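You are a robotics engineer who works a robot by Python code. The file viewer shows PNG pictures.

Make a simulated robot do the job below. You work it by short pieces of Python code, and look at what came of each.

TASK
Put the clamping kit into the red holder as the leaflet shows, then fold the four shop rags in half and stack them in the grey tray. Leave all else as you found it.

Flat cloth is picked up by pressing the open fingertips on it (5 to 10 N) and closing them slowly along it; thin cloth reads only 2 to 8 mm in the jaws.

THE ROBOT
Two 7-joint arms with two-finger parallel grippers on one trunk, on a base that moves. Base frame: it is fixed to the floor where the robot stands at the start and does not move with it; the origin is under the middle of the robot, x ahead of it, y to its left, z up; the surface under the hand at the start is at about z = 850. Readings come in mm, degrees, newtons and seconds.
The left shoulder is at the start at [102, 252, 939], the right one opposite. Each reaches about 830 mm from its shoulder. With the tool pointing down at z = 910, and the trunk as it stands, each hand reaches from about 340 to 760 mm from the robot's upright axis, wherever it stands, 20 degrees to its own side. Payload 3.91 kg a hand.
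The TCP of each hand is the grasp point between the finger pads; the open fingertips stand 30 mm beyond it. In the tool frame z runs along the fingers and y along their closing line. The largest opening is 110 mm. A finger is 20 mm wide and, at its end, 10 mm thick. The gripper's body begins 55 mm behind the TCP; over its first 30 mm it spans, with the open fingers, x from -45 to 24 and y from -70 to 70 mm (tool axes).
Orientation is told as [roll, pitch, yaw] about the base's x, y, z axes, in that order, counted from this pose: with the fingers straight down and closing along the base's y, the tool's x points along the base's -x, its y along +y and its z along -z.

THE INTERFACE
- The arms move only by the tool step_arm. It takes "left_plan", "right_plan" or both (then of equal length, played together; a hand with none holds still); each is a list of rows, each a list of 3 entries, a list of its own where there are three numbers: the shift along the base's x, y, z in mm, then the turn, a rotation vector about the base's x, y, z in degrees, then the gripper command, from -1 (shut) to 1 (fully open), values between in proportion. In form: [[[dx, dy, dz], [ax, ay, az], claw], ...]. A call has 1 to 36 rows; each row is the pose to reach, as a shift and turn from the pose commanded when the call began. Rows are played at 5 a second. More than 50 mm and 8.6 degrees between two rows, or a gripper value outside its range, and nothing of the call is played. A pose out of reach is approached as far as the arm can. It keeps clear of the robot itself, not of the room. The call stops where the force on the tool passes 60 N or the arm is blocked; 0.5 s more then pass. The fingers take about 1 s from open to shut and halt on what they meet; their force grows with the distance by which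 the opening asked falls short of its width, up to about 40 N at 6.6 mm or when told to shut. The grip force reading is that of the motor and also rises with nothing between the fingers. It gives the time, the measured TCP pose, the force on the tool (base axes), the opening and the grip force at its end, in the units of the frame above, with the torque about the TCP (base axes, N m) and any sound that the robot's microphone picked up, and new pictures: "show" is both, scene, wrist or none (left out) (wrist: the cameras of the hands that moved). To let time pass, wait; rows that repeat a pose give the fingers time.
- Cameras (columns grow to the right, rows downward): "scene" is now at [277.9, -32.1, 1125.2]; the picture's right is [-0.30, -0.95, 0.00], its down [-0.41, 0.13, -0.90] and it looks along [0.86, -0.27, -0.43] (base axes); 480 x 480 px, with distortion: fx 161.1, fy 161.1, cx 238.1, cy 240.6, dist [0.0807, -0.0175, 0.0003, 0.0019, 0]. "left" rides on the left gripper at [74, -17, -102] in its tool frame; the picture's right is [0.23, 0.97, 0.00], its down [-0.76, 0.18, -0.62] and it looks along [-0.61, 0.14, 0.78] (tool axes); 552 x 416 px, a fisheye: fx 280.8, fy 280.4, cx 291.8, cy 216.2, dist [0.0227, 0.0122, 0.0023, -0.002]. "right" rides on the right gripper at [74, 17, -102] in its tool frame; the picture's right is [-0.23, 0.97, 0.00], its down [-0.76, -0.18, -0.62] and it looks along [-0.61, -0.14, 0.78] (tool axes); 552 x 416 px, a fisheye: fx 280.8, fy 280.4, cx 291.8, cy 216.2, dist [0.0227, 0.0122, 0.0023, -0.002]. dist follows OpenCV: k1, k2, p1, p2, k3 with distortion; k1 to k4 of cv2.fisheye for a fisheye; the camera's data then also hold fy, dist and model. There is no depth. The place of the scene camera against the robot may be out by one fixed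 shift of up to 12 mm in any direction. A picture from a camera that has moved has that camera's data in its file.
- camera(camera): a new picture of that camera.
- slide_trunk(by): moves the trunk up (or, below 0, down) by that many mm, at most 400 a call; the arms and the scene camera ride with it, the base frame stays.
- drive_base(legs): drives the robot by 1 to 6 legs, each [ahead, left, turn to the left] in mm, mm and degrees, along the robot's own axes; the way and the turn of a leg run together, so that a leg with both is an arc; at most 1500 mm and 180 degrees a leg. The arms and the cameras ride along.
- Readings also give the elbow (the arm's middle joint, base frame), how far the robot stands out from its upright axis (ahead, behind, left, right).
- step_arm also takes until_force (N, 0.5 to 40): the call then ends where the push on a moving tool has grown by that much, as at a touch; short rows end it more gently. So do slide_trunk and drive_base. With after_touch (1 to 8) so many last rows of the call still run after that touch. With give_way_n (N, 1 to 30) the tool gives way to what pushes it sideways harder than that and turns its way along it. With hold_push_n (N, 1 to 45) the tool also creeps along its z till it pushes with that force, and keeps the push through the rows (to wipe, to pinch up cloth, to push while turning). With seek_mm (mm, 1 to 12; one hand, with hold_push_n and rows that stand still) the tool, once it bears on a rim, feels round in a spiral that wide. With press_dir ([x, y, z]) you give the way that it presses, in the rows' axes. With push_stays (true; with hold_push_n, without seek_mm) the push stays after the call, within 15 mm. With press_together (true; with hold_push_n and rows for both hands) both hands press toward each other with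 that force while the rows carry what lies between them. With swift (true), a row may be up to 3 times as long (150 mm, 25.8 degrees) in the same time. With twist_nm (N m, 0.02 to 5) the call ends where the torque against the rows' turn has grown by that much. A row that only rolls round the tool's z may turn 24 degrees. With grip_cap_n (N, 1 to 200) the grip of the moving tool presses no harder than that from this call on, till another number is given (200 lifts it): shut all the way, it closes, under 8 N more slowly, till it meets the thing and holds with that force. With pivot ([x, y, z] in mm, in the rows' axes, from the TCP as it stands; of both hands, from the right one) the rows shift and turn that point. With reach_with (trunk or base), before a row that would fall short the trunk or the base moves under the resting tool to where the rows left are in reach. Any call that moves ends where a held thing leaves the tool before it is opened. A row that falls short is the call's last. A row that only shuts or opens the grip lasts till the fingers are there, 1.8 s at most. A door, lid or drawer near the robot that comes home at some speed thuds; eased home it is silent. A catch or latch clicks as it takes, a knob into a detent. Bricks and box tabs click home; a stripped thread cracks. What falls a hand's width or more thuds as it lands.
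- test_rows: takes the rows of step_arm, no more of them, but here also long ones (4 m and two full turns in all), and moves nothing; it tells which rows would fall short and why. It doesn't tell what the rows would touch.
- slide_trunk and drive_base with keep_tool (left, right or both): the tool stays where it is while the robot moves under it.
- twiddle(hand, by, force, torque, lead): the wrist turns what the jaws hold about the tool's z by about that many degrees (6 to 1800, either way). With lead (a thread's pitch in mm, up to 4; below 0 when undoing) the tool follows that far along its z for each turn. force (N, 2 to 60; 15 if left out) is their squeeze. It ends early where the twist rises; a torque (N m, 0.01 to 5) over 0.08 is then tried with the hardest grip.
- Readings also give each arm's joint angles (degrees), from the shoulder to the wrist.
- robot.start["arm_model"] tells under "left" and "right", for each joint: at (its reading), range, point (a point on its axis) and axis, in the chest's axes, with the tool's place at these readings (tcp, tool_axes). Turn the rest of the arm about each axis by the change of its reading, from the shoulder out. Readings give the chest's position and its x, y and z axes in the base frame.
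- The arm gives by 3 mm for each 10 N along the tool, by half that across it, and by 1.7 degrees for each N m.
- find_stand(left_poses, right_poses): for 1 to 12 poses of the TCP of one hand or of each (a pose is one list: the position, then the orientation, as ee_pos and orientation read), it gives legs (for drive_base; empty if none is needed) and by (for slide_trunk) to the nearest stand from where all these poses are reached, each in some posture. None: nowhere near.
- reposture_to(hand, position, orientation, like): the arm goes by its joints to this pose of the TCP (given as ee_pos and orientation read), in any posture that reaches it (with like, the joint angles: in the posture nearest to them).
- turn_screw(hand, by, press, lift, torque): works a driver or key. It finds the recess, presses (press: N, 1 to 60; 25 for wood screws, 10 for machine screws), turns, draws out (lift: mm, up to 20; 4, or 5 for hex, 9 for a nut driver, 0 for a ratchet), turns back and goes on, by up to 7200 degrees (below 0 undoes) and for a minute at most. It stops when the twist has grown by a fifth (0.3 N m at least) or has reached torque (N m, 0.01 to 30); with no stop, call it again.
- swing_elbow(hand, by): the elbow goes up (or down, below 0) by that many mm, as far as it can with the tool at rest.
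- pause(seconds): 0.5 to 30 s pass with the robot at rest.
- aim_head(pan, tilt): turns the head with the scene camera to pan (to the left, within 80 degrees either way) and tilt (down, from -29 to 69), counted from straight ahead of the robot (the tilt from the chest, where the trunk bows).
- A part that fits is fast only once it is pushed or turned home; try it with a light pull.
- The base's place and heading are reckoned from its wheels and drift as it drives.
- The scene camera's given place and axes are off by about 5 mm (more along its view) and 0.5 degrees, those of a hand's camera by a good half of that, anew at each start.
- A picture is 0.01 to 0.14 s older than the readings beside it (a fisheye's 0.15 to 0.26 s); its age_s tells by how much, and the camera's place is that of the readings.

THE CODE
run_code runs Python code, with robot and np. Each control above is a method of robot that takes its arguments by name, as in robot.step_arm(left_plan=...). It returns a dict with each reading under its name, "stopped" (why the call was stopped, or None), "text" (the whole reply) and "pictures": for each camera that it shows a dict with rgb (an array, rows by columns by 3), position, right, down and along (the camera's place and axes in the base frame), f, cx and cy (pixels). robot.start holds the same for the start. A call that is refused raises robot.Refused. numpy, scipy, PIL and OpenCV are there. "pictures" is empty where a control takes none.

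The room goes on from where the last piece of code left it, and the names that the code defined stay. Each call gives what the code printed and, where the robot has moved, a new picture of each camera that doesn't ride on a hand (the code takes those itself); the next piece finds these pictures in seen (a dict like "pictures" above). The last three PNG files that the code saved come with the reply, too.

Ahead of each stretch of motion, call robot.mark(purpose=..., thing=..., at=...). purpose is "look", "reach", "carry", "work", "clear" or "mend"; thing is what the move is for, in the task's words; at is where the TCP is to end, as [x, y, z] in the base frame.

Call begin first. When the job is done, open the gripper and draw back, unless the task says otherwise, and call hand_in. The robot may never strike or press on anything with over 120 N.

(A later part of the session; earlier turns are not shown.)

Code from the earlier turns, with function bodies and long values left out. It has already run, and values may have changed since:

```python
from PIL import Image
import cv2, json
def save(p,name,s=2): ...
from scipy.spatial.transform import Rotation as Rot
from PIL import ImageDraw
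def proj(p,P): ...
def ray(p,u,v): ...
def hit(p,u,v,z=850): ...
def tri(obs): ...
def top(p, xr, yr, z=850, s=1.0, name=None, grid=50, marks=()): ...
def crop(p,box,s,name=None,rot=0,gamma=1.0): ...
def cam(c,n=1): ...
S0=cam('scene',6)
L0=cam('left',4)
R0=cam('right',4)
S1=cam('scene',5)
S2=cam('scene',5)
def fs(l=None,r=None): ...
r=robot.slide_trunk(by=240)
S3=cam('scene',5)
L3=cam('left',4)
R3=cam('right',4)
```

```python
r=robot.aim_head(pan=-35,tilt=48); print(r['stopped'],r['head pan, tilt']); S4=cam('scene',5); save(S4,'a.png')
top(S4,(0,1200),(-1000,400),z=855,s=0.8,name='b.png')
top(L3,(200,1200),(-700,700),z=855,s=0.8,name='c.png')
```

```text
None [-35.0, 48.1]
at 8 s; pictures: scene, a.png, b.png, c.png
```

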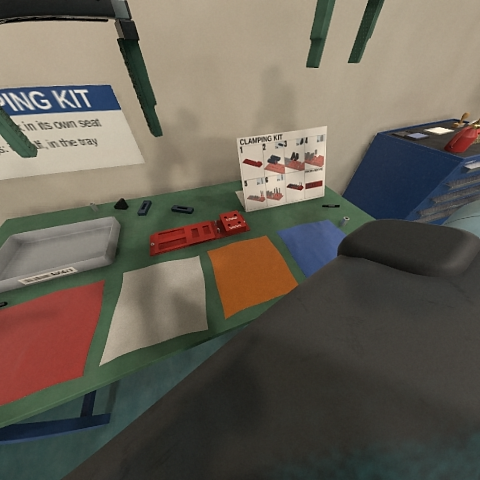

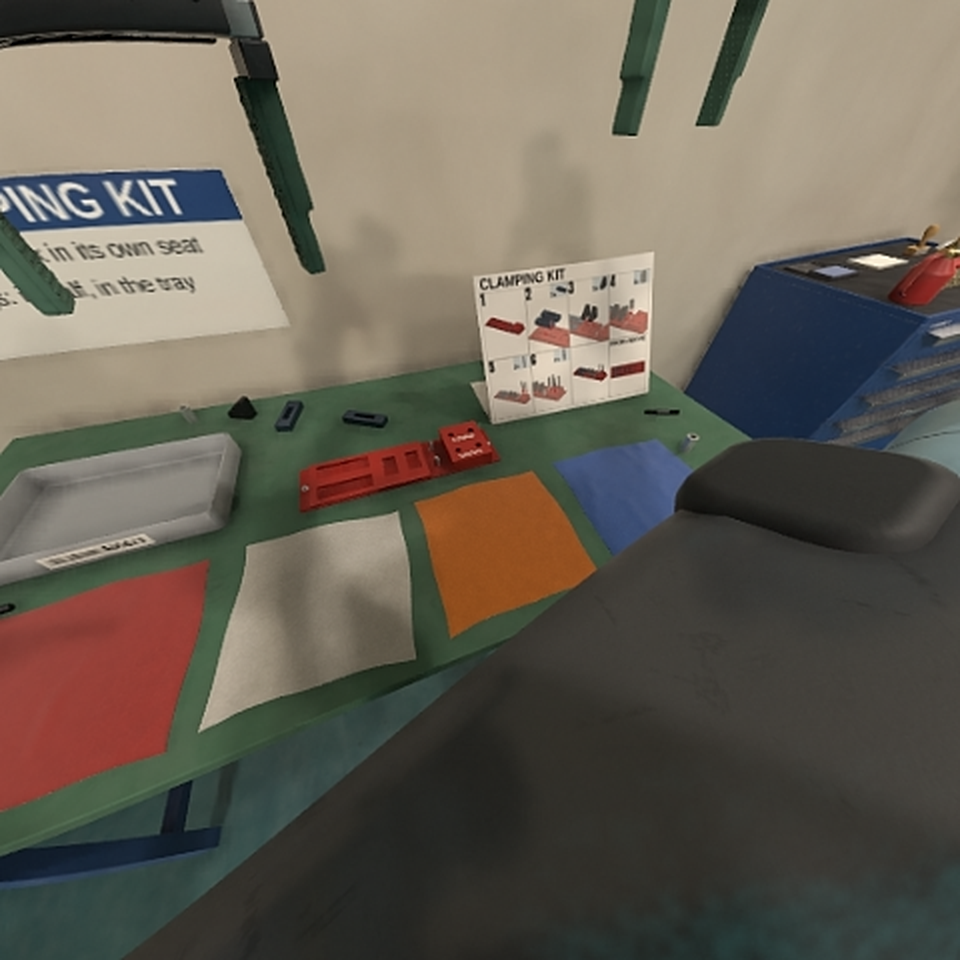

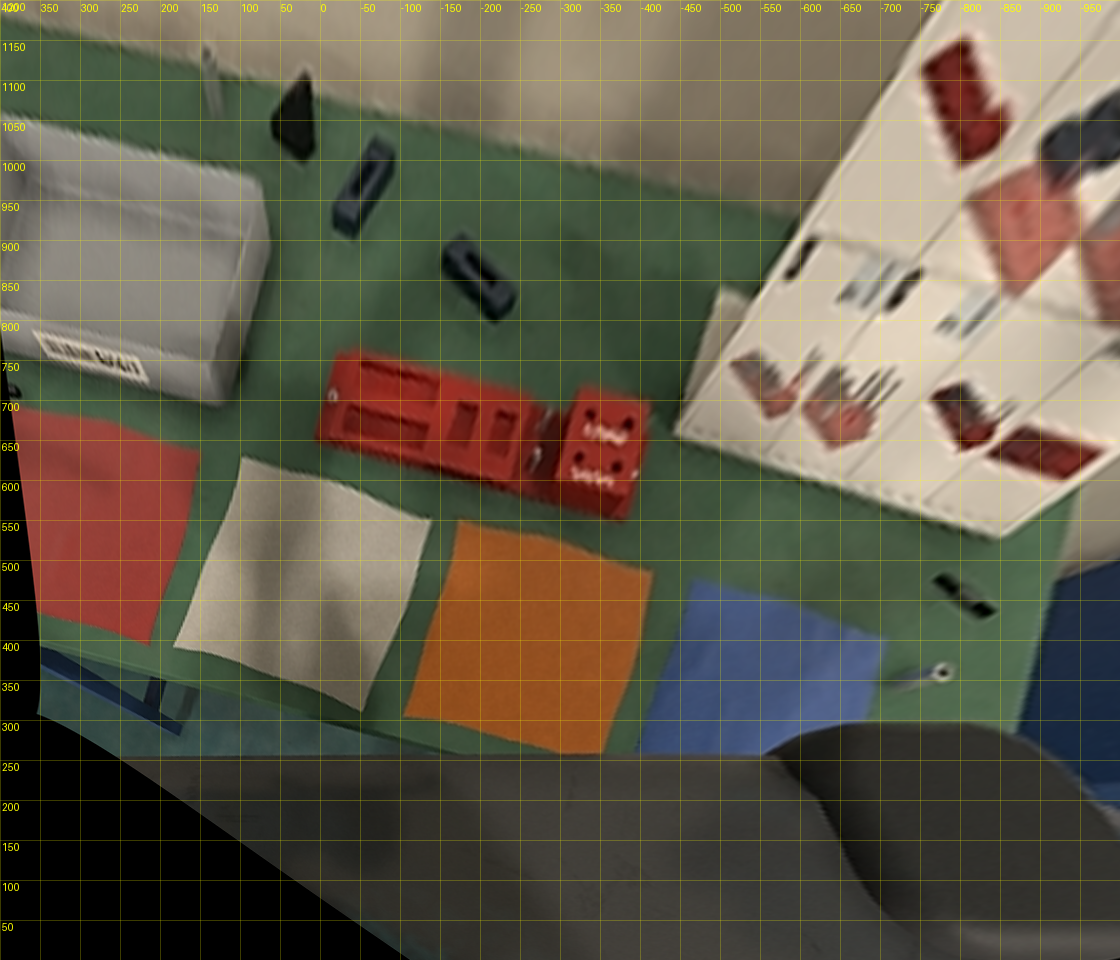

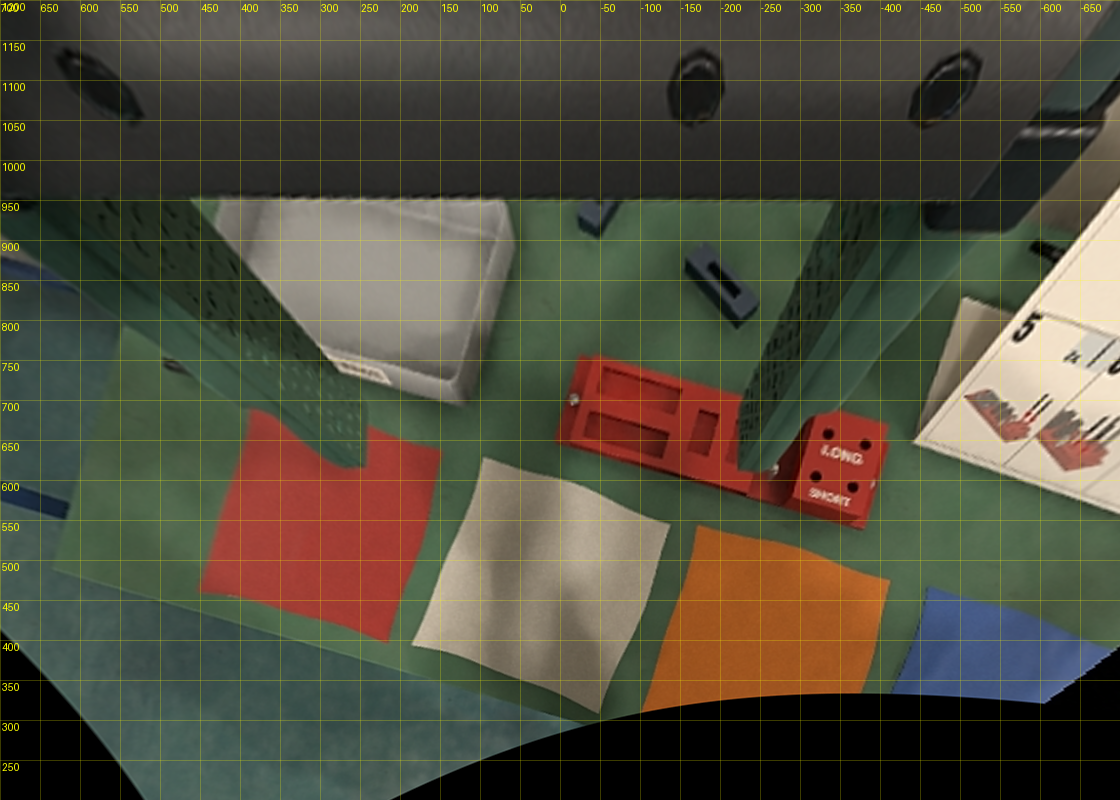

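```python
np.set_printoptions(precision=1,suppress=True,linewidth=160)
TH=np.radians(-15.5)
U=np.array([np.cos(TH),np.sin(TH),0]);V=np.array([-np.sin(TH),np.cos(TH),0]);Z=np.array([0,0,1.])
def uv(P): P=np.asarray(P,float); return np.array([P@U,P@V,P[2]])
def xy(u,v,z): return u*U+v*V+z*Z
print('cab floor',uv(hit(R3,240/2,292/2,0)),uv(hit(R3,210/2,145/2,0)))
X,e=tri([(R3,50/2,506/2),(S4,757/2,268/2)]);print('cab top back',uv(X),e)
for nm,o in dict(
 lf_bl=[(R3,643/2,309/2),(L3,214/2,281/2),(R0,669/2,437/2),(L0,83/2,393/2)],
 lf_br=[(R3,299/2,289/2),(R0,198/2,402/2),(S4,648/2,392/2)],
 lf_tl=[(L3,82/2,515/2),(S4,474/2,277/2),(S0,637/2,324/2)],
 lf_tr=[(R3,235/2,529/2),(R0,138/2,742/2),(S4,653/2,251/2)],
 lf_back=[(L3,195/2,396/2),(L0,96/2,520/2),(S4,471/2,383/2)],
 orange_fr=[(R3,638/2,162/2),(R0,668/2,232/2),(L3,227/2,136/2),(L0,60/2,208/2)],
 orange_fl=[(R3,856/2,190/2),(R0,979/2,274/2),(L3,436/2,223/2)],
 white_fr=[(R3,884/2,187/2),(R0,1010/2,271/2),(L3,469/2,230/2),(L0,404/2,345/2)],
 white_fl=[(R3,1032/2,236/2),(L3,667/2,344/2),(L0,703/2,493/2)],
 hole=[(R3,709/2,293/2),(L3,256/2,285/2),(R0,767/2,426/2),(L0,124/2,415/2)],
 ).items():
    X,e=tri(o);print(nm,X,uv(X),e)
def topb(p,ur,vr,z=850,s=1.0,name=None,grid=50,marks=(),gamma=1):
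    us=np.arange(ur[1],ur[0],-1/s); vs=np.arange(vr[1],vr[0],-1/s)
    A,B=np.meshgrid(us,vs,indexing='ij'); P=A.reshape(-1,1)*U+B.reshape(-1,1)*V+z*Z
    q=proj(p,P).astype(np.float32)
    a=p['rgb']
    if gamma!=1: a=(255*(a/255.)**gamma).astype(np.uint8)
    I=Image.fromarray(cv2.remap(a,q[:,0].reshape(A.shape),q[:,1].reshape(A.shape),cv2.INTER_CUBIC))
    d=ImageDraw.Draw(I,'RGBA')
    if grid:
        for x in range(int(np.ceil(ur[0]/grid))*grid,int(ur[1])+1,grid):
            r=(ur[1]-x)*s; d.line([(0,r),(I.width,r)],fill=(255,255,0,50)); d.text((2,r+1),str(x),fill=(255,255,0,255))
        for y in range(int(np.ceil(vr[0]/grid))*grid,int(vr[1])+1,grid):
            c=(vr[1]-y)*s; d.line([(c,0),(c,I.height)],fill=(255,255,0,50)); d.text((c+1,2),str(y),fill=(255,255,0,255))
    for m in marks:
        c=(vr[1]-m[1])*s; r=(ur[1]-m[0])*s
        d.line([(c-5,r),(c+5,r)],fill=(0,255,255,255)); d.line([(c,r-5),(c,r+5)],fill=(0,255,255,255))
    if name: I.save(name)
    return I
topb(R3,(250,1100),(-900,400),z=852,s=1,name='a.png')
topb(L3,(250,1100),(-600,800),z=852,s=1,name='b.png')
topb(S3,(250,1100),(-400,800),z=852,s=1,name='c.png')
```

```text
cab floor [ 1087.3 -1348.1     0. ] [  627.3 -1341.5     0. ]
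cab top back [  986.5 -1165.2  1006.3] [array([-1.9, -1. ]), array([-1.6,  0.2])]
lf_bl [ 641.7 -429.6  862.5] [ 733.2 -242.5  862.5] [array([-0.9, -1.2]), array([ 1.2, -0.8]), array([-0.3,  1.2]), array([-0.4,  2. ])]
lf_br [ 507.3 -801.9  878.5] [ 703.1 -637.1  878.5] [array([ 0.4, -1.5]), array([-3.6,  2.7]), array([-1.3,  0.7])]
lf_tl [ 780.5 -474.4 1124.7] [ 878.9 -248.5 1124.7] [array([0.8, 0.2]), array([-0.2, -0.3]), array([0.8, 0.1])]
lf_tr [ 649.5 -854.4 1119.4] [ 854.2 -649.7 1119.4] [array([0.2, 0.9]), array([-2.8,  6. ]), array([-1.1,  3.6])]
lf_back [ 828.7 -498.3  856.7] [ 931.7 -258.8  856.7] [array([0.2, 0.3]), array([-0.3,  0.5]), array([0.2, 0.3])]
orange_fr [ 476.1 -404.2  860.2] [ 566.8 -262.3  860.2] [array([-1.1, -1.2]), array([ 0.5, -1.1]), array([0.8, 1.1]), array([-0.9,  1.4])]
orange_fl [ 544.3 -168.8  856.6] [569.6 -17.2 856.6] [array([-0.6, -0.7]), array([ 0.4, -0. ]), array([-0. ,  0.9])]
white_fr [ 546.4 -133.6  853.3] [562.2  17.3 853.3] [array([-1.2, -0.2]), array([ 1.2, -0.5]), array([0.6, 0.6]), array([-0.4,  0.3])]
white_fl [629.2 100.  851.8] [579.6 264.5 851.8] [array([-0. , -0.1]), array([ 0.6, -0.1]), array([-0.9,  0.2])]
hole [ 626.3 -356.2  889. ] [ 698.7 -175.9  889. ] [array([-0.8, -0.4]), array([ 1.1, -0.4]), array([0.3, 1.1]), array([-0.7,  0.5])]
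at 8 s; pictures: a.png, b.png, c.png
```

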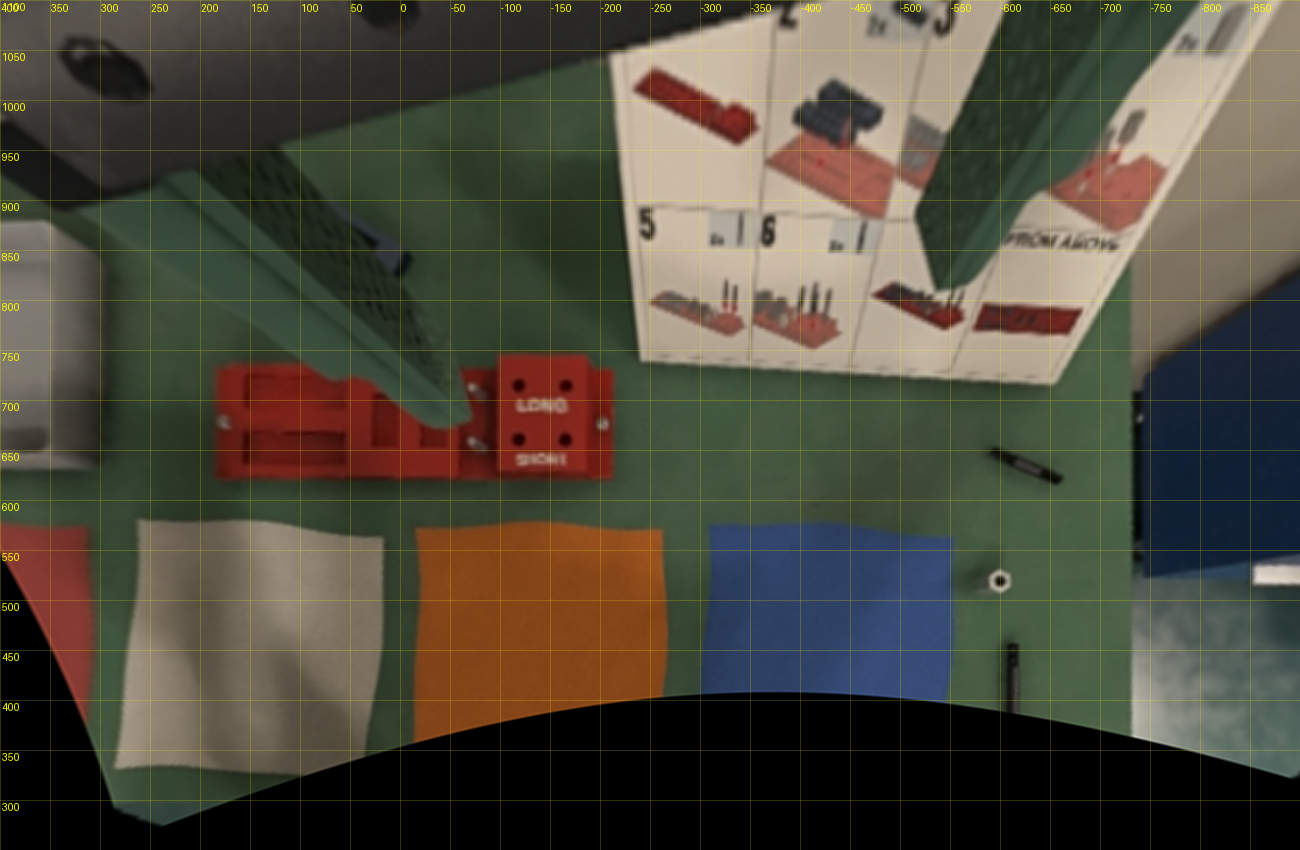

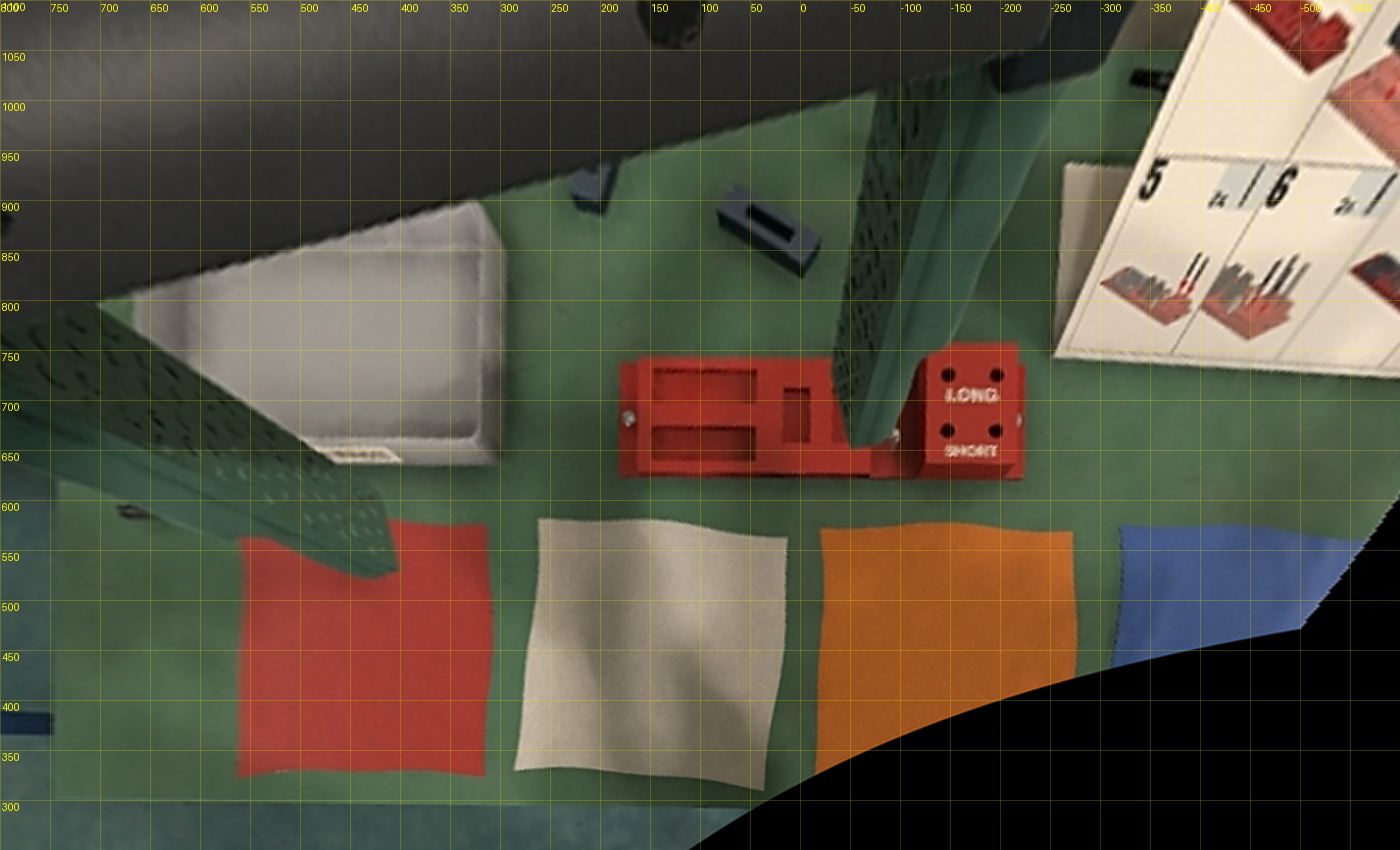

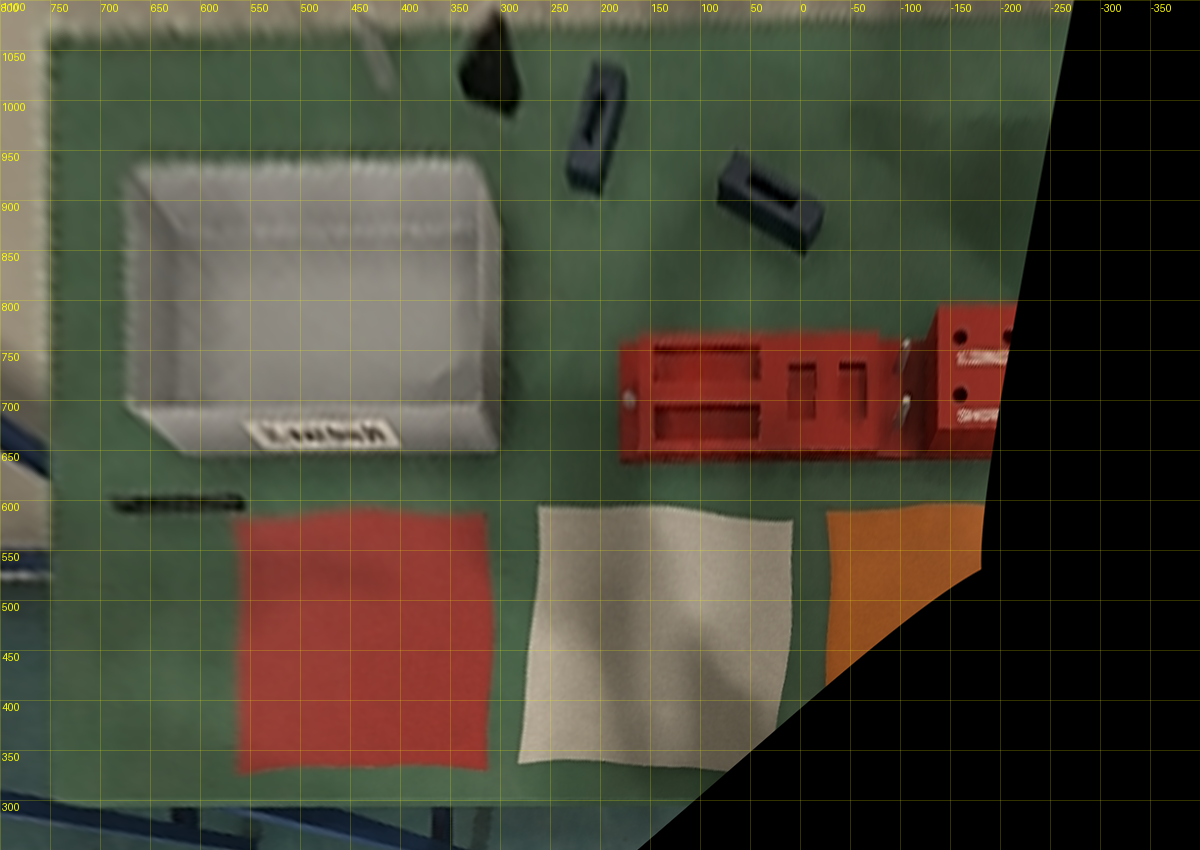

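```python
from scipy.spatial.transform import Slerp
from scipy.optimize import least_squares
R0m=np.diag([-1.,1,-1])
ST={}
def upd(r):
    for k,v in r.items():
        if k not in('pictures','text'): ST[k]=v
    return r
upd(r)
def Rof(o): return Rot.from_euler('xyz',o,degrees=True).as_matrix()@R0m
def oof(R): return Rot.from_matrix(R@R0m).as_euler('xyz',degrees=True)
def pose(h): return np.array(ST[h+'_ee_pos'],float),Rof(ST[h+'_orientation'])
def rot(ax,deg): ax=np.asarray(ax,float); return Rot.from_rotvec(ax/np.linalg.norm(ax)*np.radians(deg)).as_matrix()
def Rb(yaw,pitch=0,roll=0):
    # yaw from the bench's u axis; pitch>0 tips the fingers forward (tool -x); roll>0 tips them to tool +y
    return rot(Z,np.degrees(TH)+yaw)@rot([0,1,0],-pitch)@rot([1,0,0],roll)@R0m
AM=robot.start['arm_model']
def fk(h,q,full=False):
    m=AM[h]; R=np.eye(3); t=np.zeros(3); pts=[]
    for i in range(7):
        pts.append(R@np.array(m['point'][i])+t)
        Ri=rot(m['axis'][i],q[i]-m['at'][i]); p=np.array(m['point'][i])
        t=R@(p-Ri@p)+t; R=R@Ri
    P=R@np.array(m['tcp'])+t; T=R@np.array(m['tool_axes']).T
    return (P,T,pts) if full else (P,T)
def chest(): return np.array(ST['chest position']),np.array(ST['chest axes']).T
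def chest_at(u,v,hd,zc=1187):
    f=(zc-951.8)/235.; x=80.7+f*(28.3-80.7); pit=39.05+f*(22.3-39.05)
    Rz=rot(Z,np.degrees(TH)+hd); return xy(u,v,0)+Rz@np.array([x,0,zc]),Rz@rot([0,1,0],pit)
def ik(h,P,R,ch=None,q0=None,w=0.02):
    c,C=ch if ch is not None else chest()
    Pl=C.T@(P-c); Rl=C.T@R; rg=np.array(AM[h]['range'])
    q0=np.array(ST[h+'_joint angles'] if q0 is None else q0,float); q0=np.clip(q0,rg[:,0]+1.1,rg[:,1]-1.1)
    def f(q):
        p,T=fk(h,q); return np.r_[p-Pl,np.degrees(Rot.from_matrix(T@Rl.T).as_rotvec())*3,w*(q-q0)]
    s=least_squares(f,q0,bounds=(rg[:,0]+1,rg[:,1]-1),max_nfev=40)
    e=f(s.x); el=C@fk(h,s.x,True)[2][3]+c
    return s.x,np.linalg.norm(e[:3]),np.linalg.norm(e[3:6])/3,el
for h in('left','right'):
    c,C=chest();p,T=fk(h,ST[h+'_joint angles']);print(C@p+c,oof(C@T),ST[h+'_ee_pos'])
def gval(w): return float(np.clip(w/55.-1,-1,1))
GR={'left':110.,'right':110.}
def dense(h,wps,blend=40):
    # wps: list of (P,R,width or None); corners are rounded
    P0,R0_=pose(h); Ps=[P0];Rs=[R0_];Gs=[GR[h]]
    for w in wps:
        Ps.append(np.array(w[0],float));Rs.append(w[1] if w[1] is not None else Rs[-1]);Gs.append(w[2] if len(w)>2 and w[2] is not None else Gs[-1])
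    L=[0]
    for i in range(1,len(Ps)):
        a=np.degrees(Rot.from_matrix(Rs[i]@Rs[i-1].T).magnitude())
        L.append(L[-1]+max(np.linalg.norm(Ps[i]-Ps[i-1]),a*50/8.6,1e-3))
    L=np.array(L); Ps=np.array(Ps); sl=Slerp(L,Rot.from_matrix(Rs))
    def lin(s): return np.array([np.interp(s,L,Ps[:,k]) for k in range(3)])
    def at(s):
        s=min(max(s,0),L[-1]); p=lin(s)
        for i in range(1,len(L)-1):
            b=min(blend,(L[i]-L[i-1])/2,(L[i+1]-L[i])/2)
            if b>0 and abs(s-L[i])<b:
                t=(s-L[i]+b)/(2*b); p=(1-t)**2*lin(L[i]-b)+2*t*(1-t)*Ps[i]+t*t*lin(L[i]+b)
        return p,sl(s).as_matrix(),np.interp(s,L,Gs)
    return at,L[-1]
def rows_for(h,wps,n=None,step=40,blend=40):
    at,L=dense(h,wps,blend); P0,R0_=pose(h)
    need=max(2,int(np.ceil(L/step))+2) if L>step*0.5 else 2
    if n is None: n=need
    if n=='need': return need
    w=np.ones(n)
    if n>=4: w[0]=0.5;w[-1]=0.3;w[-2]=0.7
    ss=np.cumsum(w)/w.sum()*L; rows=[]
    for s in ss:
        p,R,g=at(s); rows.append([(p-P0).tolist(),np.degrees(Rot.from_matrix(R@R0_.T).as_rotvec()).tolist(),gval(g)])
    return rows
def plans(left=None,right=None,step=40,blend=40,hold=0):
    d={k:v for k,v in(('left',left),('right',right)) if v}
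    n=max(rows_for(h,w,'need',step,blend) for h,w in d.items())
    out={}
    for h,w in d.items():
        rr=rows_for(h,w,n,step,blend); out[h+'_plan']=rr+[rr[-1]]*hold
    return out
def brief(r,hs=('left','right')):
    print('t',r['t'],'stopped:',r['stopped'])
    for h in hs:
        print(' ',h,'uvz',uv(r[h+'_ee_pos']),'ori',r[h+'_orientation'],'F',uv(r[h+'_ft_force']),'w',r[h+'_grip_width'],'gf',r[h+'_finger_force'],'q',r[h+'_joint angles'],'elb',uv(r[h+'_elbow']))
    known=('t:','left_','right_','trunk travel','robot x','stands out','chest ','head pan')
    for l in r['text'].split('\n'):
        if not l.startswith(known): print('  >',l)
def test(left=None,right=None,**k):
    o=robot.test_rows(**plans(left,right,**k)); print(o['text']); return o
def go(left=None,right=None,step=40,blend=40,hold=0,quiet=False,**kw):
    pl=plans(left,right,step,blend,hold)
    r=upd(robot.step_arm(**pl,**kw))
    for h,w in(('left',left),('right',right)):
        if w: GR[h]=(pl[h+'_plan'][-1][2]+1)*55
    if not quiet: brief(r,[h for h,w in(('left',left),('right',right)) if w])
    return r
def mark(purpose,thing,P): robot.mark(purpose=purpose,thing=thing,at=[float(x) for x in P])
Pr=xy(690,-440,1110);Rr=Rb(3,42)
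test(right=[(Pr,Rr)]); print(ik('right',Pr,Rr))
Pl=xy(470,300,1150);Rl=Rb(-20,10)
test(left=[(Pl,Rl)]); print(ik('left',Pl,Rl))
print(uv(pose('left')[0]),uv(pose('right')[0]))
```

```text
[ 426.4  -41.8 1298.2] [-0.3  0.3 -0.3] [426.5, -41.6, 1298.8]
[ 432.8 -448.8 1340.2] [0.1 0.2 0.1] [432.7, -448.9, 1340.4]
every row is in reach
(array([ -2.2, 103.8,  23.5,  88.4,  88.1, -48.9,  22. ]), np.float64(0.00771586915040869), np.float64(0.006877371867815992), array([ 114.6, -572.4, 1250.9]))
every row is in reach
(array([ 122.6,   35.1,  -77.3,   92.6,  -84.5,   98.9, -156.5]), np.float64(0.005036953911756103), np.float64(0.0032471220969915618), array([ 335.1,  419.4, 1237.4]))
[ 422.1   73.9 1298.8] [ 536.9 -316.9 1340.4]
at 8 s; pictures: scene
```

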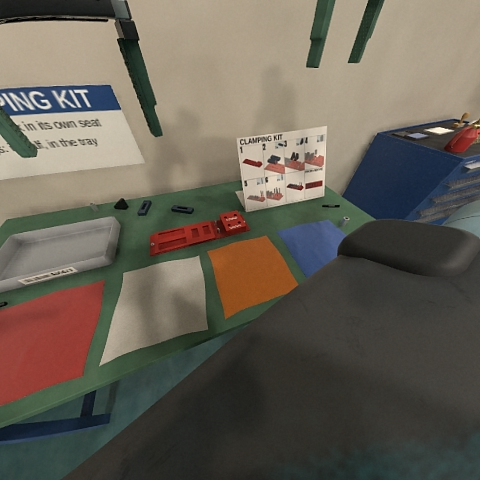

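```python
mark('look','leaflet',Pr)
r=go(right=[(Pr,Rr)],hold=1)
R5=cam('right',6)
def plane_view(p,O,A,B,w,h,s,name=None,gamma=1):
    a,b=np.meshgrid(np.arange(0,w,1/s),np.arange(0,h,1/s)); P=O+a.reshape(-1,1)*A+b.reshape(-1,1)*B
    q=proj(p,P).astype(np.float32); im=p['rgb']
    if gamma!=1: im=(255*(im/255.)**gamma).astype(np.uint8)
    I=Image.fromarray(cv2.remap(im,q[:,0].reshape(a.shape),q[:,1].reshape(a.shape),cv2.INTER_LANCZOS4))
    if name:I.save(name)
    return I
crop(R5,(0,0,552,300),3,'a.png',rot=180,gamma=0.8)
```

```text
t 10.2 stopped: None
  right uvz [ 690.5 -439.9 1109.8] ori [-0.1, -41.6, -12.7] F [-0.7  1.  -2.1] w 110.0 gf 0.1 q [0.1, 106.0, 18.9, 88.1, 90.4, -47.1, 22.2] elb [ 263.7 -517.3 1263. ]
  > right joints allow a turn about the tool's z of: [150.0, -190.0]
at 10 s; pictures: scene, a.png
```

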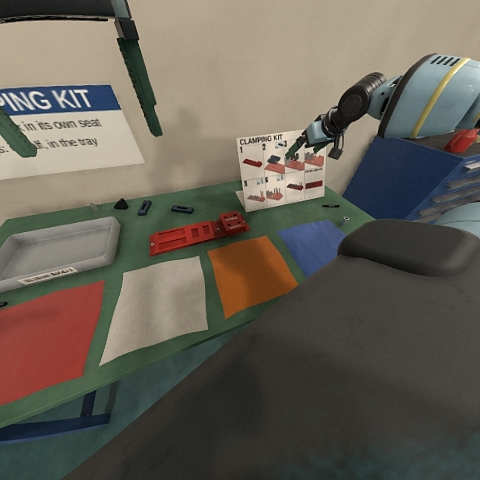

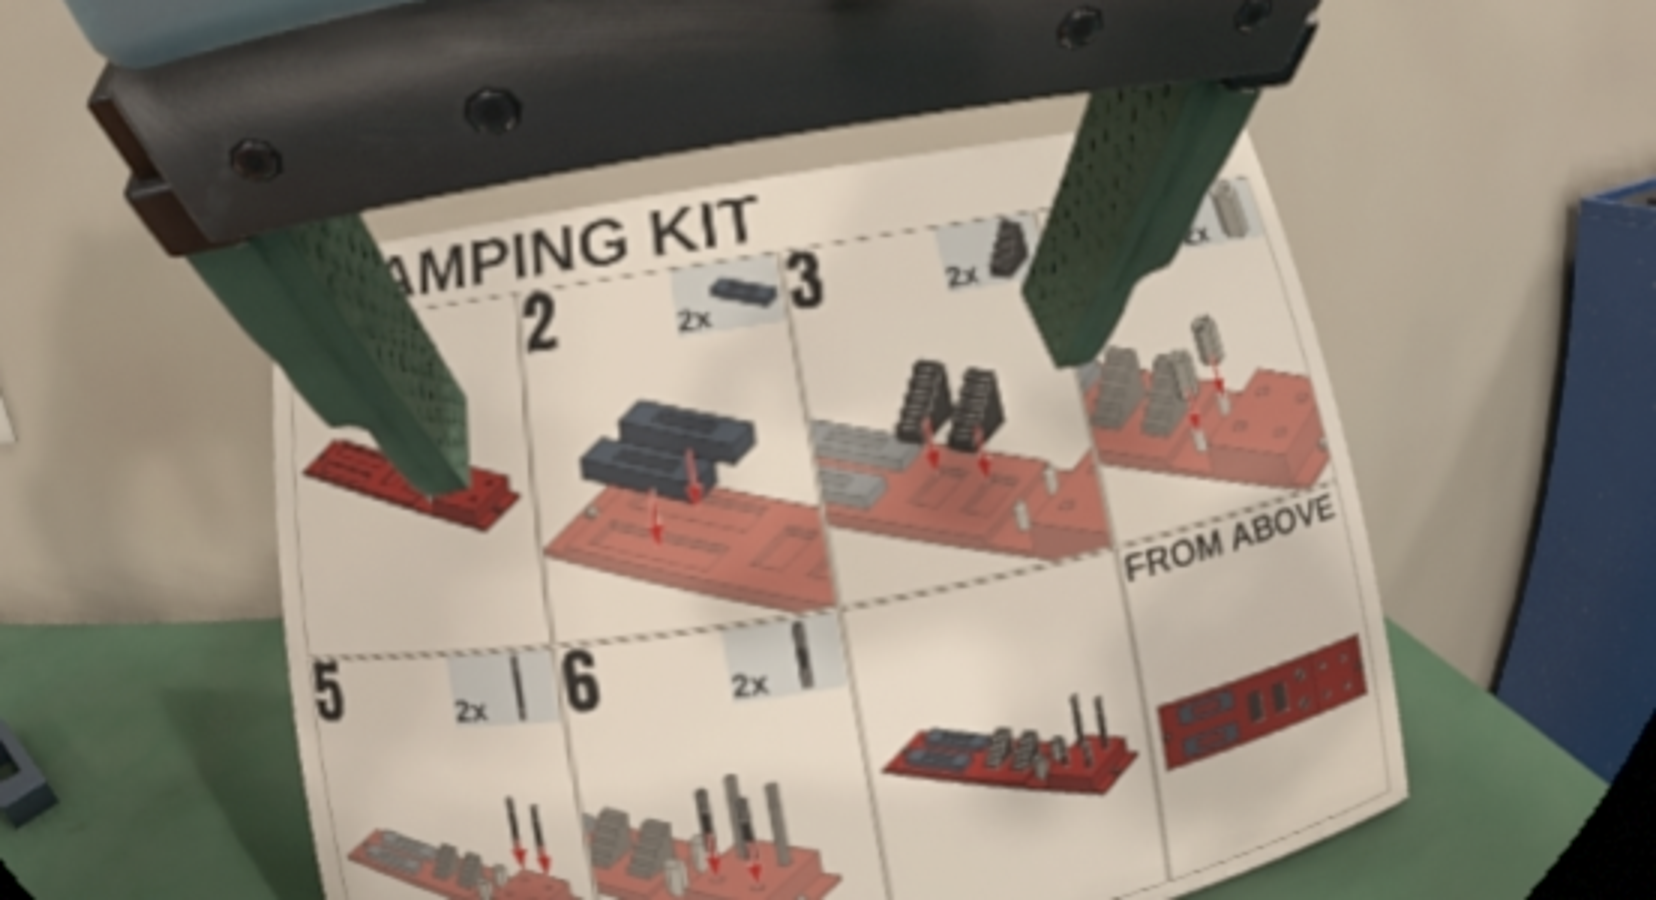

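```python
R5=cam('right',16)
def crop2(p,box,s,name,gamma=0.6,rot=180):
    a=(255*(p['rgb']/255.)**gamma).astype(np.uint8)
    I=Image.fromarray(a).crop(box); I=I.resize((I.width*s,I.height*s),Image.LANCZOS).rotate(rot,expand=True); I.save(name)
crop2(R5,(200,100,372,235),8,'a.png',0.55)
crop2(R5,(85,15,270,100),8,'b.png',0.55)
```

```text
at 10 s; pictures: a.png, b.png
```

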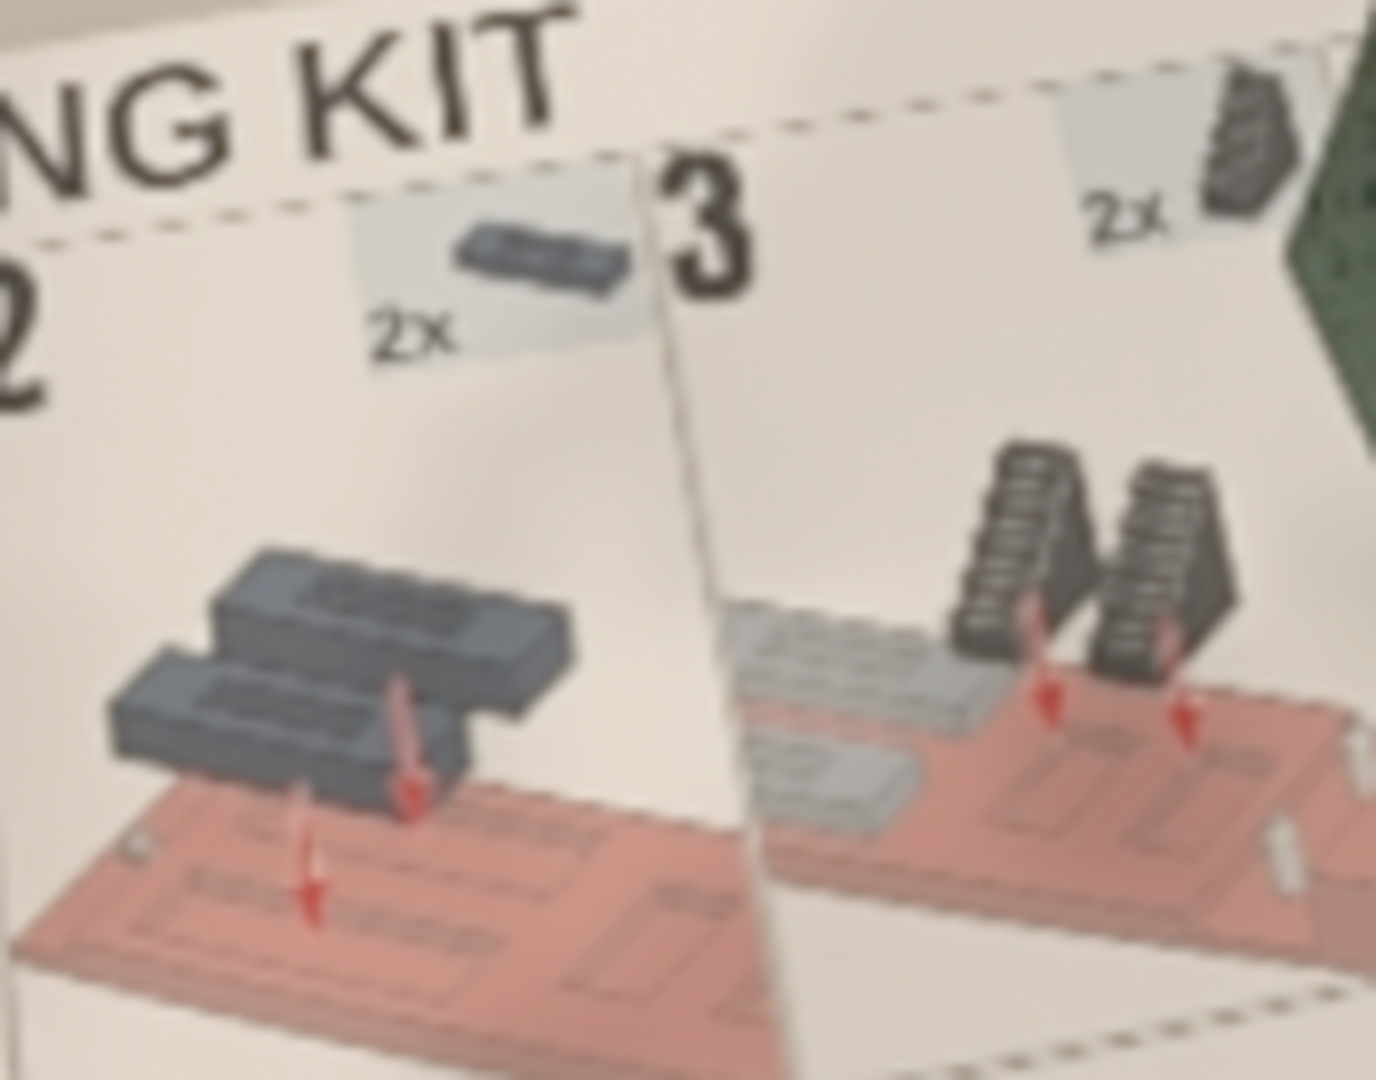

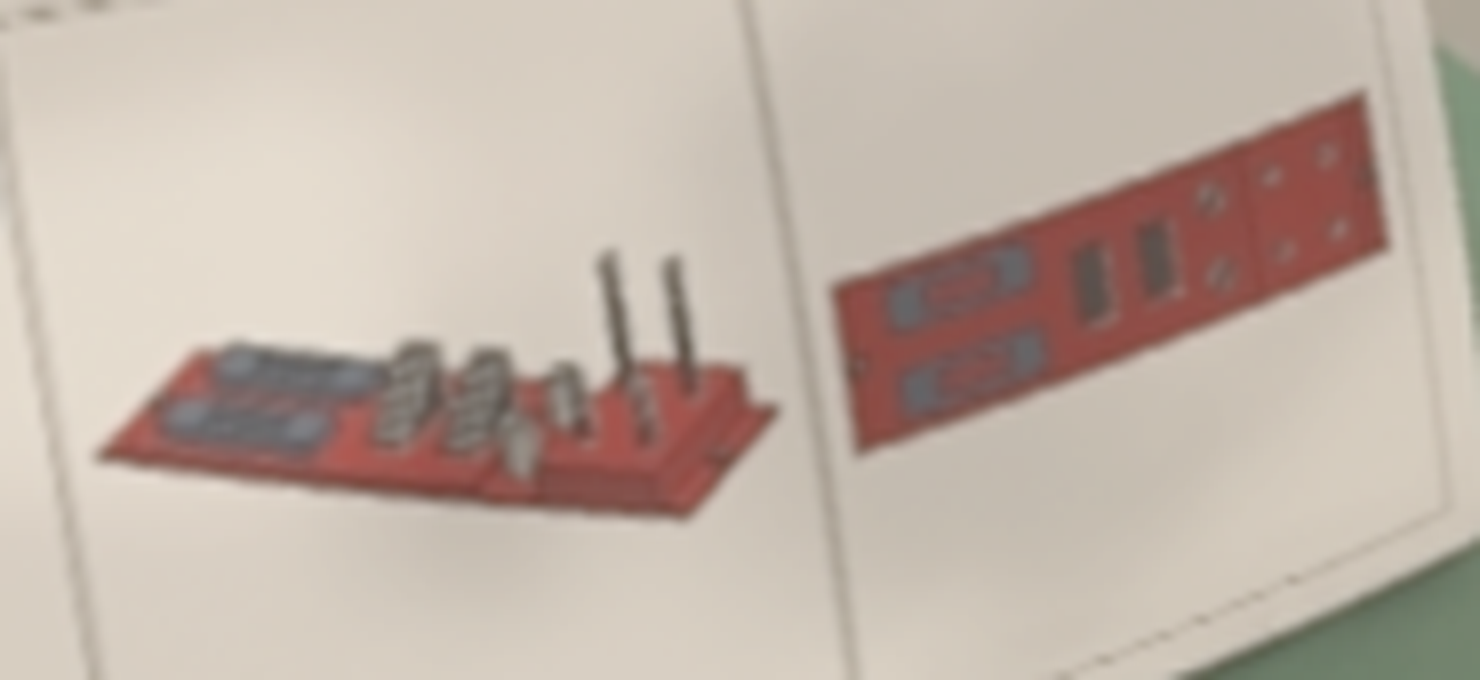

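```python
def PO(u,v,z,yaw,pitch=0,roll=0): return xy(u,v,z).tolist()+oof(Rb(yaw,pitch,roll)).tolist()
def fsb(l=None,r=None):
    kw={}
    if l: kw['left_poses']=[PO(*a) for a in l]
    if r: kw['right_poses']=[PO(*a) for a in r]
    o=robot.find_stand(**kw)
    if o.get('legs') is None: print(o['text']); return
    x,y,h=ST['robot x, y, heading']
    for a,b,t in o['legs']:
        hh=np.radians(h+t/2); x+=a*np.cos(hh)-b*np.sin(hh); y+=a*np.sin(hh)+b*np.cos(hh); h+=t
    print(o['text'].replace('\n',' '),'-> u,v',uv([x,y,0])[:2],'hd',round(h-np.degrees(TH),1))
fsb(l=[(880,30,885,-124),(950,210,885,-10),(680,100,890,-90)])
fsb(l=[(880,30,885,-124),(950,210,885,-10),(1000,305,890,-30),(680,100,890,-90)])
fsb(l=[(1000,305,890,-30),(995,415,890,0)])
fsb(l=[(1000,305,890,-30,30),(995,415,890,0,30)])
fsb(l=[(1030,305,890,0,0)])
fsb(l=[(1060,305,890,0,0)])
fsb(l=[(1060,0,890,0,0)])
fsb(l=[(1100,0,890,0,0)])
fsb(l=[(1000,-350,890,-90,45)])
fsb(l=[(1000,-550,890,-90,0)])
fsb(l=[(850,250,890,0,0)],r=[(850,-250,890,0,0)])
fsb(l=[(900,250,890,0,0)],r=[(900,-250,890,0,0)])
fsb(l=[(950,250,890,0,0)],r=[(950,-250,890,0,0)])
```

```text
legs: [[150.0, 0.0, 0.0], [0.0, 0.0, -60.0]] by: 0.0 -> u,v [149.6  41.7] hd -44.6
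legs: None
by: None
legs: [[900.0, 675.0, 0.0], [0.0, 0.0, -90.0]] by: -100.0 -> u,v [693.4 891.7] hd -74.6
legs: [[150.0, 75.0, 0.0], [0.0, 0.0, -60.0]] by: -100.0 -> u,v [129.7 114. ] hd -44.6
legs: [[900.0, 675.0, 0.0], [0.0, 0.0, -90.0]] by: -100.0 -> u,v [693.4 891.7] hd -74.6
legs: [[900.0, 675.0, 0.0], [0.0, 0.0, -90.0]] by: -100.0 -> u,v [693.4 891.7] hd -74.6
legs: None
by: None
legs: None
by: None
legs: [[450.0, -1125.0, 0.0], [0.0, 0.0, -15.0]] by: -200.0 -> u,v [ 737.6 -963.2] hd 0.4
legs: [[300.0, -1125.0, 0.0]] by: 0.0 -> u,v [  593. -1003.] hd 15.4
legs: [[225.0, -150.0, 0.0], [0.0, 0.0, -15.0]] by: 0.0 -> u,v [261.7 -83. ] hd 0.4
legs: [[225.0, -150.0, 0.0], [0.0, 0.0, -15.0]] by: 0.0 -> u,v [261.7 -83. ] hd 0.4
legs: None
by: None
at 10 s; pictures: scene
```

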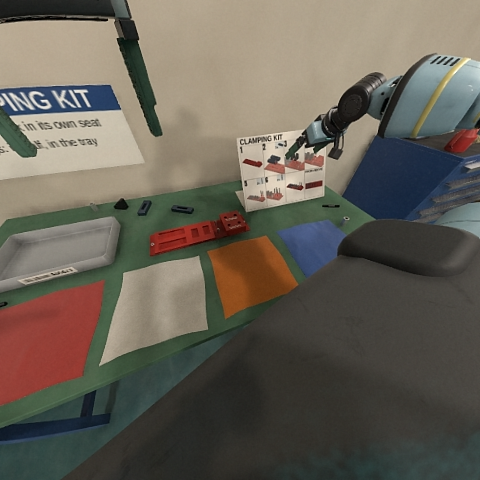

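```python
rng=np.random.default_rng(0)
def iks(h,P,R,ch=None,n=25,show=True):
    rg=np.array(AM[h]['range']); out=[]
    for i in range(n):
        q0=rng.uniform(rg[:,0],rg[:,1]); q,e,a,el=ik(h,P,R,ch,q0,0.002)
        if e<2 and a<1: out.append((q,el))
    out.sort(key=lambda o:-np.min(np.minimum(o[0]-rg[:,0],rg[:,1]-o[0])))
    if show:
        for q,el in out[:6]: print('   ',q,uv(el))
    return out
chA=chest_at(150,110,-45)
for a in [(880,30,885,-124,0),(880,30,885,56,0),(680,100,890,-90,0),(680,100,890,90,0),(950,210,885,-10,0),(1000,305,890,-30,20),(680,0,890,0,20)]:
    print(a); iks('left',xy(*a[:3]),Rb(*a[3:]),chA,14)
```

```text
(880, 30, 885, -124, 0)
    [ 96.2  51.5 -81.2  63.9 -97.3  82.2 113.1] [ 689.8  269.  1120.2]
    [  77.5   44.9  -43.    63.9 -120.7   96.6  108.2] [ 671.3  256.6 1054.7]
    [ 116.1   -5.6  118.4   63.9 -106.7  -66.9 -132.9] [ 592.9   14.4 1187.2]
    [ 122.3   46.4 -131.6   63.9  -66.6   63.3  110.3] [ 694.3  241.1 1202.6]
    [  73.5   40.9  -31.9   63.9   50.8 -101.   -74.9] [ 662.5  245.3 1035.1]
    [-54.  136.3  39.4  63.9 -59.5  59.6 108.2] [ 692.3  229.8 1217. ]
(880, 30, 885, 56, 0)
    [ 95.1  51.4 -79.1  63.8 -98.4  83.  -67.1] [ 689.2  268.9 1116.8]
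    [ 116.3   49.2 -118.8   63.8  104.5  -68.3  112.1] [ 695.4  253.  1181.5]
    [ 83.   48.1 -55.4  63.8  67.7 -91.8 110.5] [ 679.1  264.1 1076.6]
    [  97.5   -9.2   83.5   63.8  104.8   87.2 -133.2] [ 572.9    9.7 1097.9]
    [  72.3   39.5  -28.3   63.8 -132.3  102.4  -76.2] [ 659.2  240.7 1028.9]
    [-56.9 134.2  46.5  63.8 -65.1  62.5 -70.1] [ 694.   238.7 1205.6]
(680, 100, 890, -90, 0)
    [-36.9 113.5  33.7 121.   86.1 -60.4   4.6] [ 671.3  367.4 1233.6]
    [ 98.2  75.3 -92.8 121.   78.3 -77.9   2. ] [ 661.1  399.8 1150.4]
    [  36.7   53.   -13.8  121.  -120.1  110.4  169.8] [602.3 384.  987.2]
    [142.8 -14.8 146.  121.   81.2  36.6  48.7] [ 519.8   -1.2 1323.7]
    [137.  -22.  138.3 121.   87.1  46.3  47.2] [ 495.8  -29.6 1291.2]
(680, 100, 890, 90, 0)
    [ 104.    75.2  -99.4  121.  -101.    76.3    2.3] [ 662.5  398.1 1158.3]
    [  93.2   75.3  -87.1  121.  -102.3   79.2    1.7] [ 659.6  401.4 1143.8]
    [-22.2 142.1   1.7 121.  -74.3  28.5  -0.1] [ 650.9  253.7 1346.1]
    [  37.7   55.2  -16.1  121.    61.5 -108.3  171. ] [607.7 388.4 997.3]
    [  37.7   55.2  -16.1  121.    61.5 -108.3  171. ] [607.7 388.4 997.3]
    [  35.3   49.1  -10.2  121.  -123.1  114.   -12.7] [592.5 374.9 970. ]
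(950, 210, 885, -10, 0)
    [ 81.7  63.  -57.5  53.   76.5 -85.7  21.6] [ 674.3  345.2 1104.9]
    [ 116.2   19.1  121.7   52.9 -114.3  -66.8  -31. ] [ 672.1  132.7 1184.7]
    [100.3  14.5  92.   53.   99.9  83.8 146.8] [ 658.1  116.9 1113. ]
    [-47.8 129.1  12.8  53.  145.9 -56.2   9.7] [ 691.   284.7 1225. ]
    [-47.7 129.5  12.   53.  146.9 -56.    9.3] [ 691.   283.2 1225.8]
    [ 66.9  52.6 -17.1  53.   49.  -98.2  15.2] [ 662.7  319.9 1050.6]
(1000, 305, 890, -30, 20)
    [ 50.9  57.6   6.   53.5  50.5 -80.5 -18.7] [ 639.1  376.9 1039.2]
    [ 55.1  47.9  23.6  53.5  30.9 -87.5 -26.9] [ 639.9  337.2 1014.3]
    [-40.8 120.5  -2.2  53.5 -11.6  36.5 143.7] [ 679.9  343.  1228.7]
    [-45.3 132.2 -23.7  53.5  29.8  38.5 122.6] [ 689.   287.8 1235.7]
    [-47.6 135.4 -29.5  53.5  41.   40.8 117.7] [ 690.8  271.3 1232.6]
    [ 78.4  29.2  66.2  53.5 155.2  89.1 125. ] [ 660.5  219.2 1035.1]
(680, 0, 890, 0, 20)
    [ 106.9   55.2 -104.2  119.1   59.2  -83.1  114.4] [ 692.8  286.6 1152.1]
    [  55.1   43.1  -39.2  119.1   35.8 -111.4   89. ] [624.2 294.4 976.9]
    [  53.1   41.2  -36.2  119.1   33.6 -112.8   86.7] [616.4 291.2 966.7]
    [-37.1 146.   27.1 119.1  71.4 -51.1 130.1] [ 667.1  196.5 1300.6]
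    [  51.6   39.6  -33.9  119.1   31.7 -114.    84.7] [609.8 288.1 958.5]
    [  51.5   39.6  -33.9  119.1 -148.3  114.   -95.3] [609.8 288.3 958.5]
at 10 s; pictures: none, as the robot has not moved
```

```python
def robot_T():
    x,y,h=ST['robot x, y, heading']; return np.array([x,y,0.]),rot(Z,h)
def stand_T(u,v,hd): return xy(u,v,0),rot(Z,np.degrees(TH)+hd)
def now_from_stand(P,R,st):
    o,A=stand_T(*st); o0,A0=robot_T(); M=A0@A.T
    return M@(P-o)+o0,M@R
stA=(150,110,-45)
Pa,Ra=xy(740,130,1120),Rb(-60,15)
q,e,a,el=ik('left',Pa,Ra,chA,[95,65,-70,95,80,-80,20]); print(q,e,a,uv(el))
Pn,Rn=now_from_stand(Pa,Ra,stA); print(Pn,oof(Rn))
Prest=np.array([420,-430,1150.]); Rrest=Rof([0,-25,-10])
test(right=[(Prest,Rrest)])
mark('clear','leaflet',Prest)
go(right=[(Prest,Rrest)])
mark('reach','first strap clamp',Pn)
try:
    r=upd(robot.reposture_to(hand='left',position=Pn.tolist(),orientation=oof(Rn).tolist(),like=q.tolist())); brief(r); print(r['stands out'])
except robot.Refused as e: print('refused',e)
```

```text
[105.7  84.8 -59.9 117.4  95.8 -96.9  18.3] 0.0035150071060775037 0.0001005502216126125 [ 634.7  447.  1187.9]
[ 409.1  431.1 1120. ] [  0.  -15.  -15.1]
every row is in reach
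t 12.2 stopped: None
  right uvz [ 518.4 -302.5 1149.5] ori [-0.1, -25.5, -9.9] F [-0.4  0.5 -1.5] w 110.0 gf 0.1 q [24.4, 104.3, 16.6, 123.0, 93.8, -79.7, 46.6] elb [ 227.3 -530.6 1271.1]
  > right joints allow a turn about the tool's z of: [140.0, -210.0]
t 18.5 stopped: None
  left uvz [ 278.8  524.7 1119.6] ori [0.0, -15.2, -15.0] F [ 0.2  0.7 -0.4] w 110.0 gf 0.1 q [105.6, 84.8, -59.7, 117.5, 95.7, -96.7, 18.3] elb [ -50.3  589.2 1187. ]
  right uvz [ 518.7 -302.6 1150.4] ori [0.0, -25.4, -9.9] F [-0.4  0.2 -1.6] w 110.0 gf 0.0 q [24.5, 104.3, 16.7, 122.7, 94.1, -79.8, 46.4] elb [ 227.1 -530.5 1270.1]
[450.0, 280.0, 650.0, 650.0]
at 19 s; pictures: scene
```

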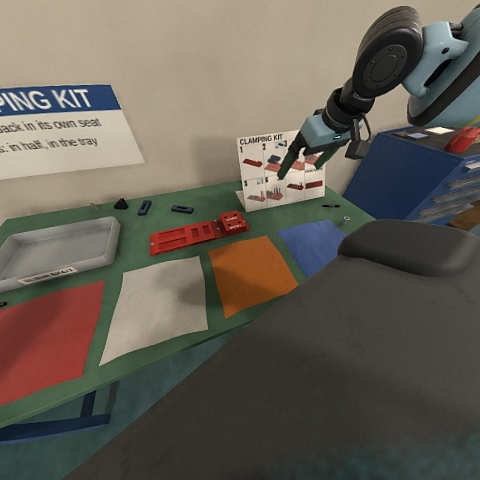

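```python
L6=cam('left',4);R6=cam('right',4);S6=cam('scene',4)
def leg_to(u,v,hd):
    o0,A0=robot_T(); o,A=stand_T(u,v,hd); th=np.degrees(TH)+hd-ST['robot x, y, heading'][2]; th=(th+180)%360-180
    d=A0.T@(o-o0); t=np.radians(th); k=1 if abs(t)<1e-4 else 2*np.sin(t/2)/t
    ab=rot(Z,-th/2)@d/k; return [float(ab[0]),float(ab[1]),float(th)]
def where():
    x,y,h=ST['robot x, y, heading']; print('robot u,v',uv([x,y,0])[:2],'hd',round(h-np.degrees(TH),1),'chest z',ST['chest position'][2],'out',ST['stands out'])
lg=leg_to(*stA); print(lg)
mark('reach','first strap clamp',Pa)
r=upd(robot.drive_base(legs=[lg])); brief(r); where()
L7=cam('left',4);R7=cam('right',4);S7=cam('scene',4)
save(L6,'a.png');save(L7,'b.png');save(R7,'c.png')
```

```text
[117.98868403135879, 148.33546684531035, -60.400000000000006]
t 21.9 stopped: None
  left uvz [ 738.1  111.1 1119.6] ori [0.0, -15.1, -76.6] F [ 1.  -0.  -0.2] w 110.0 gf 0.0 q [105.6, 84.7, -59.7, 117.4, 95.8, -96.9, 18.2] elb [ 637.3  429.9 1187. ]
  right uvz [ 126.3 -495.2 1150.4] ori [0.0, -25.4, -71.3] F [ 0.2  0.5 -1.4] w 110.0 gf 0.0 q [24.5, 104.3, 16.7, 122.7, 94.1, -79.8, 46.4] elb [-213.4 -348.7 1269.9]
robot u,v [142.9  99.7] hd -45.8 chest z 1186.3 out [450.0, 280.0, 650.0, 650.0]
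at 22 s; pictures: scene, a.png, b.png, c.png
```

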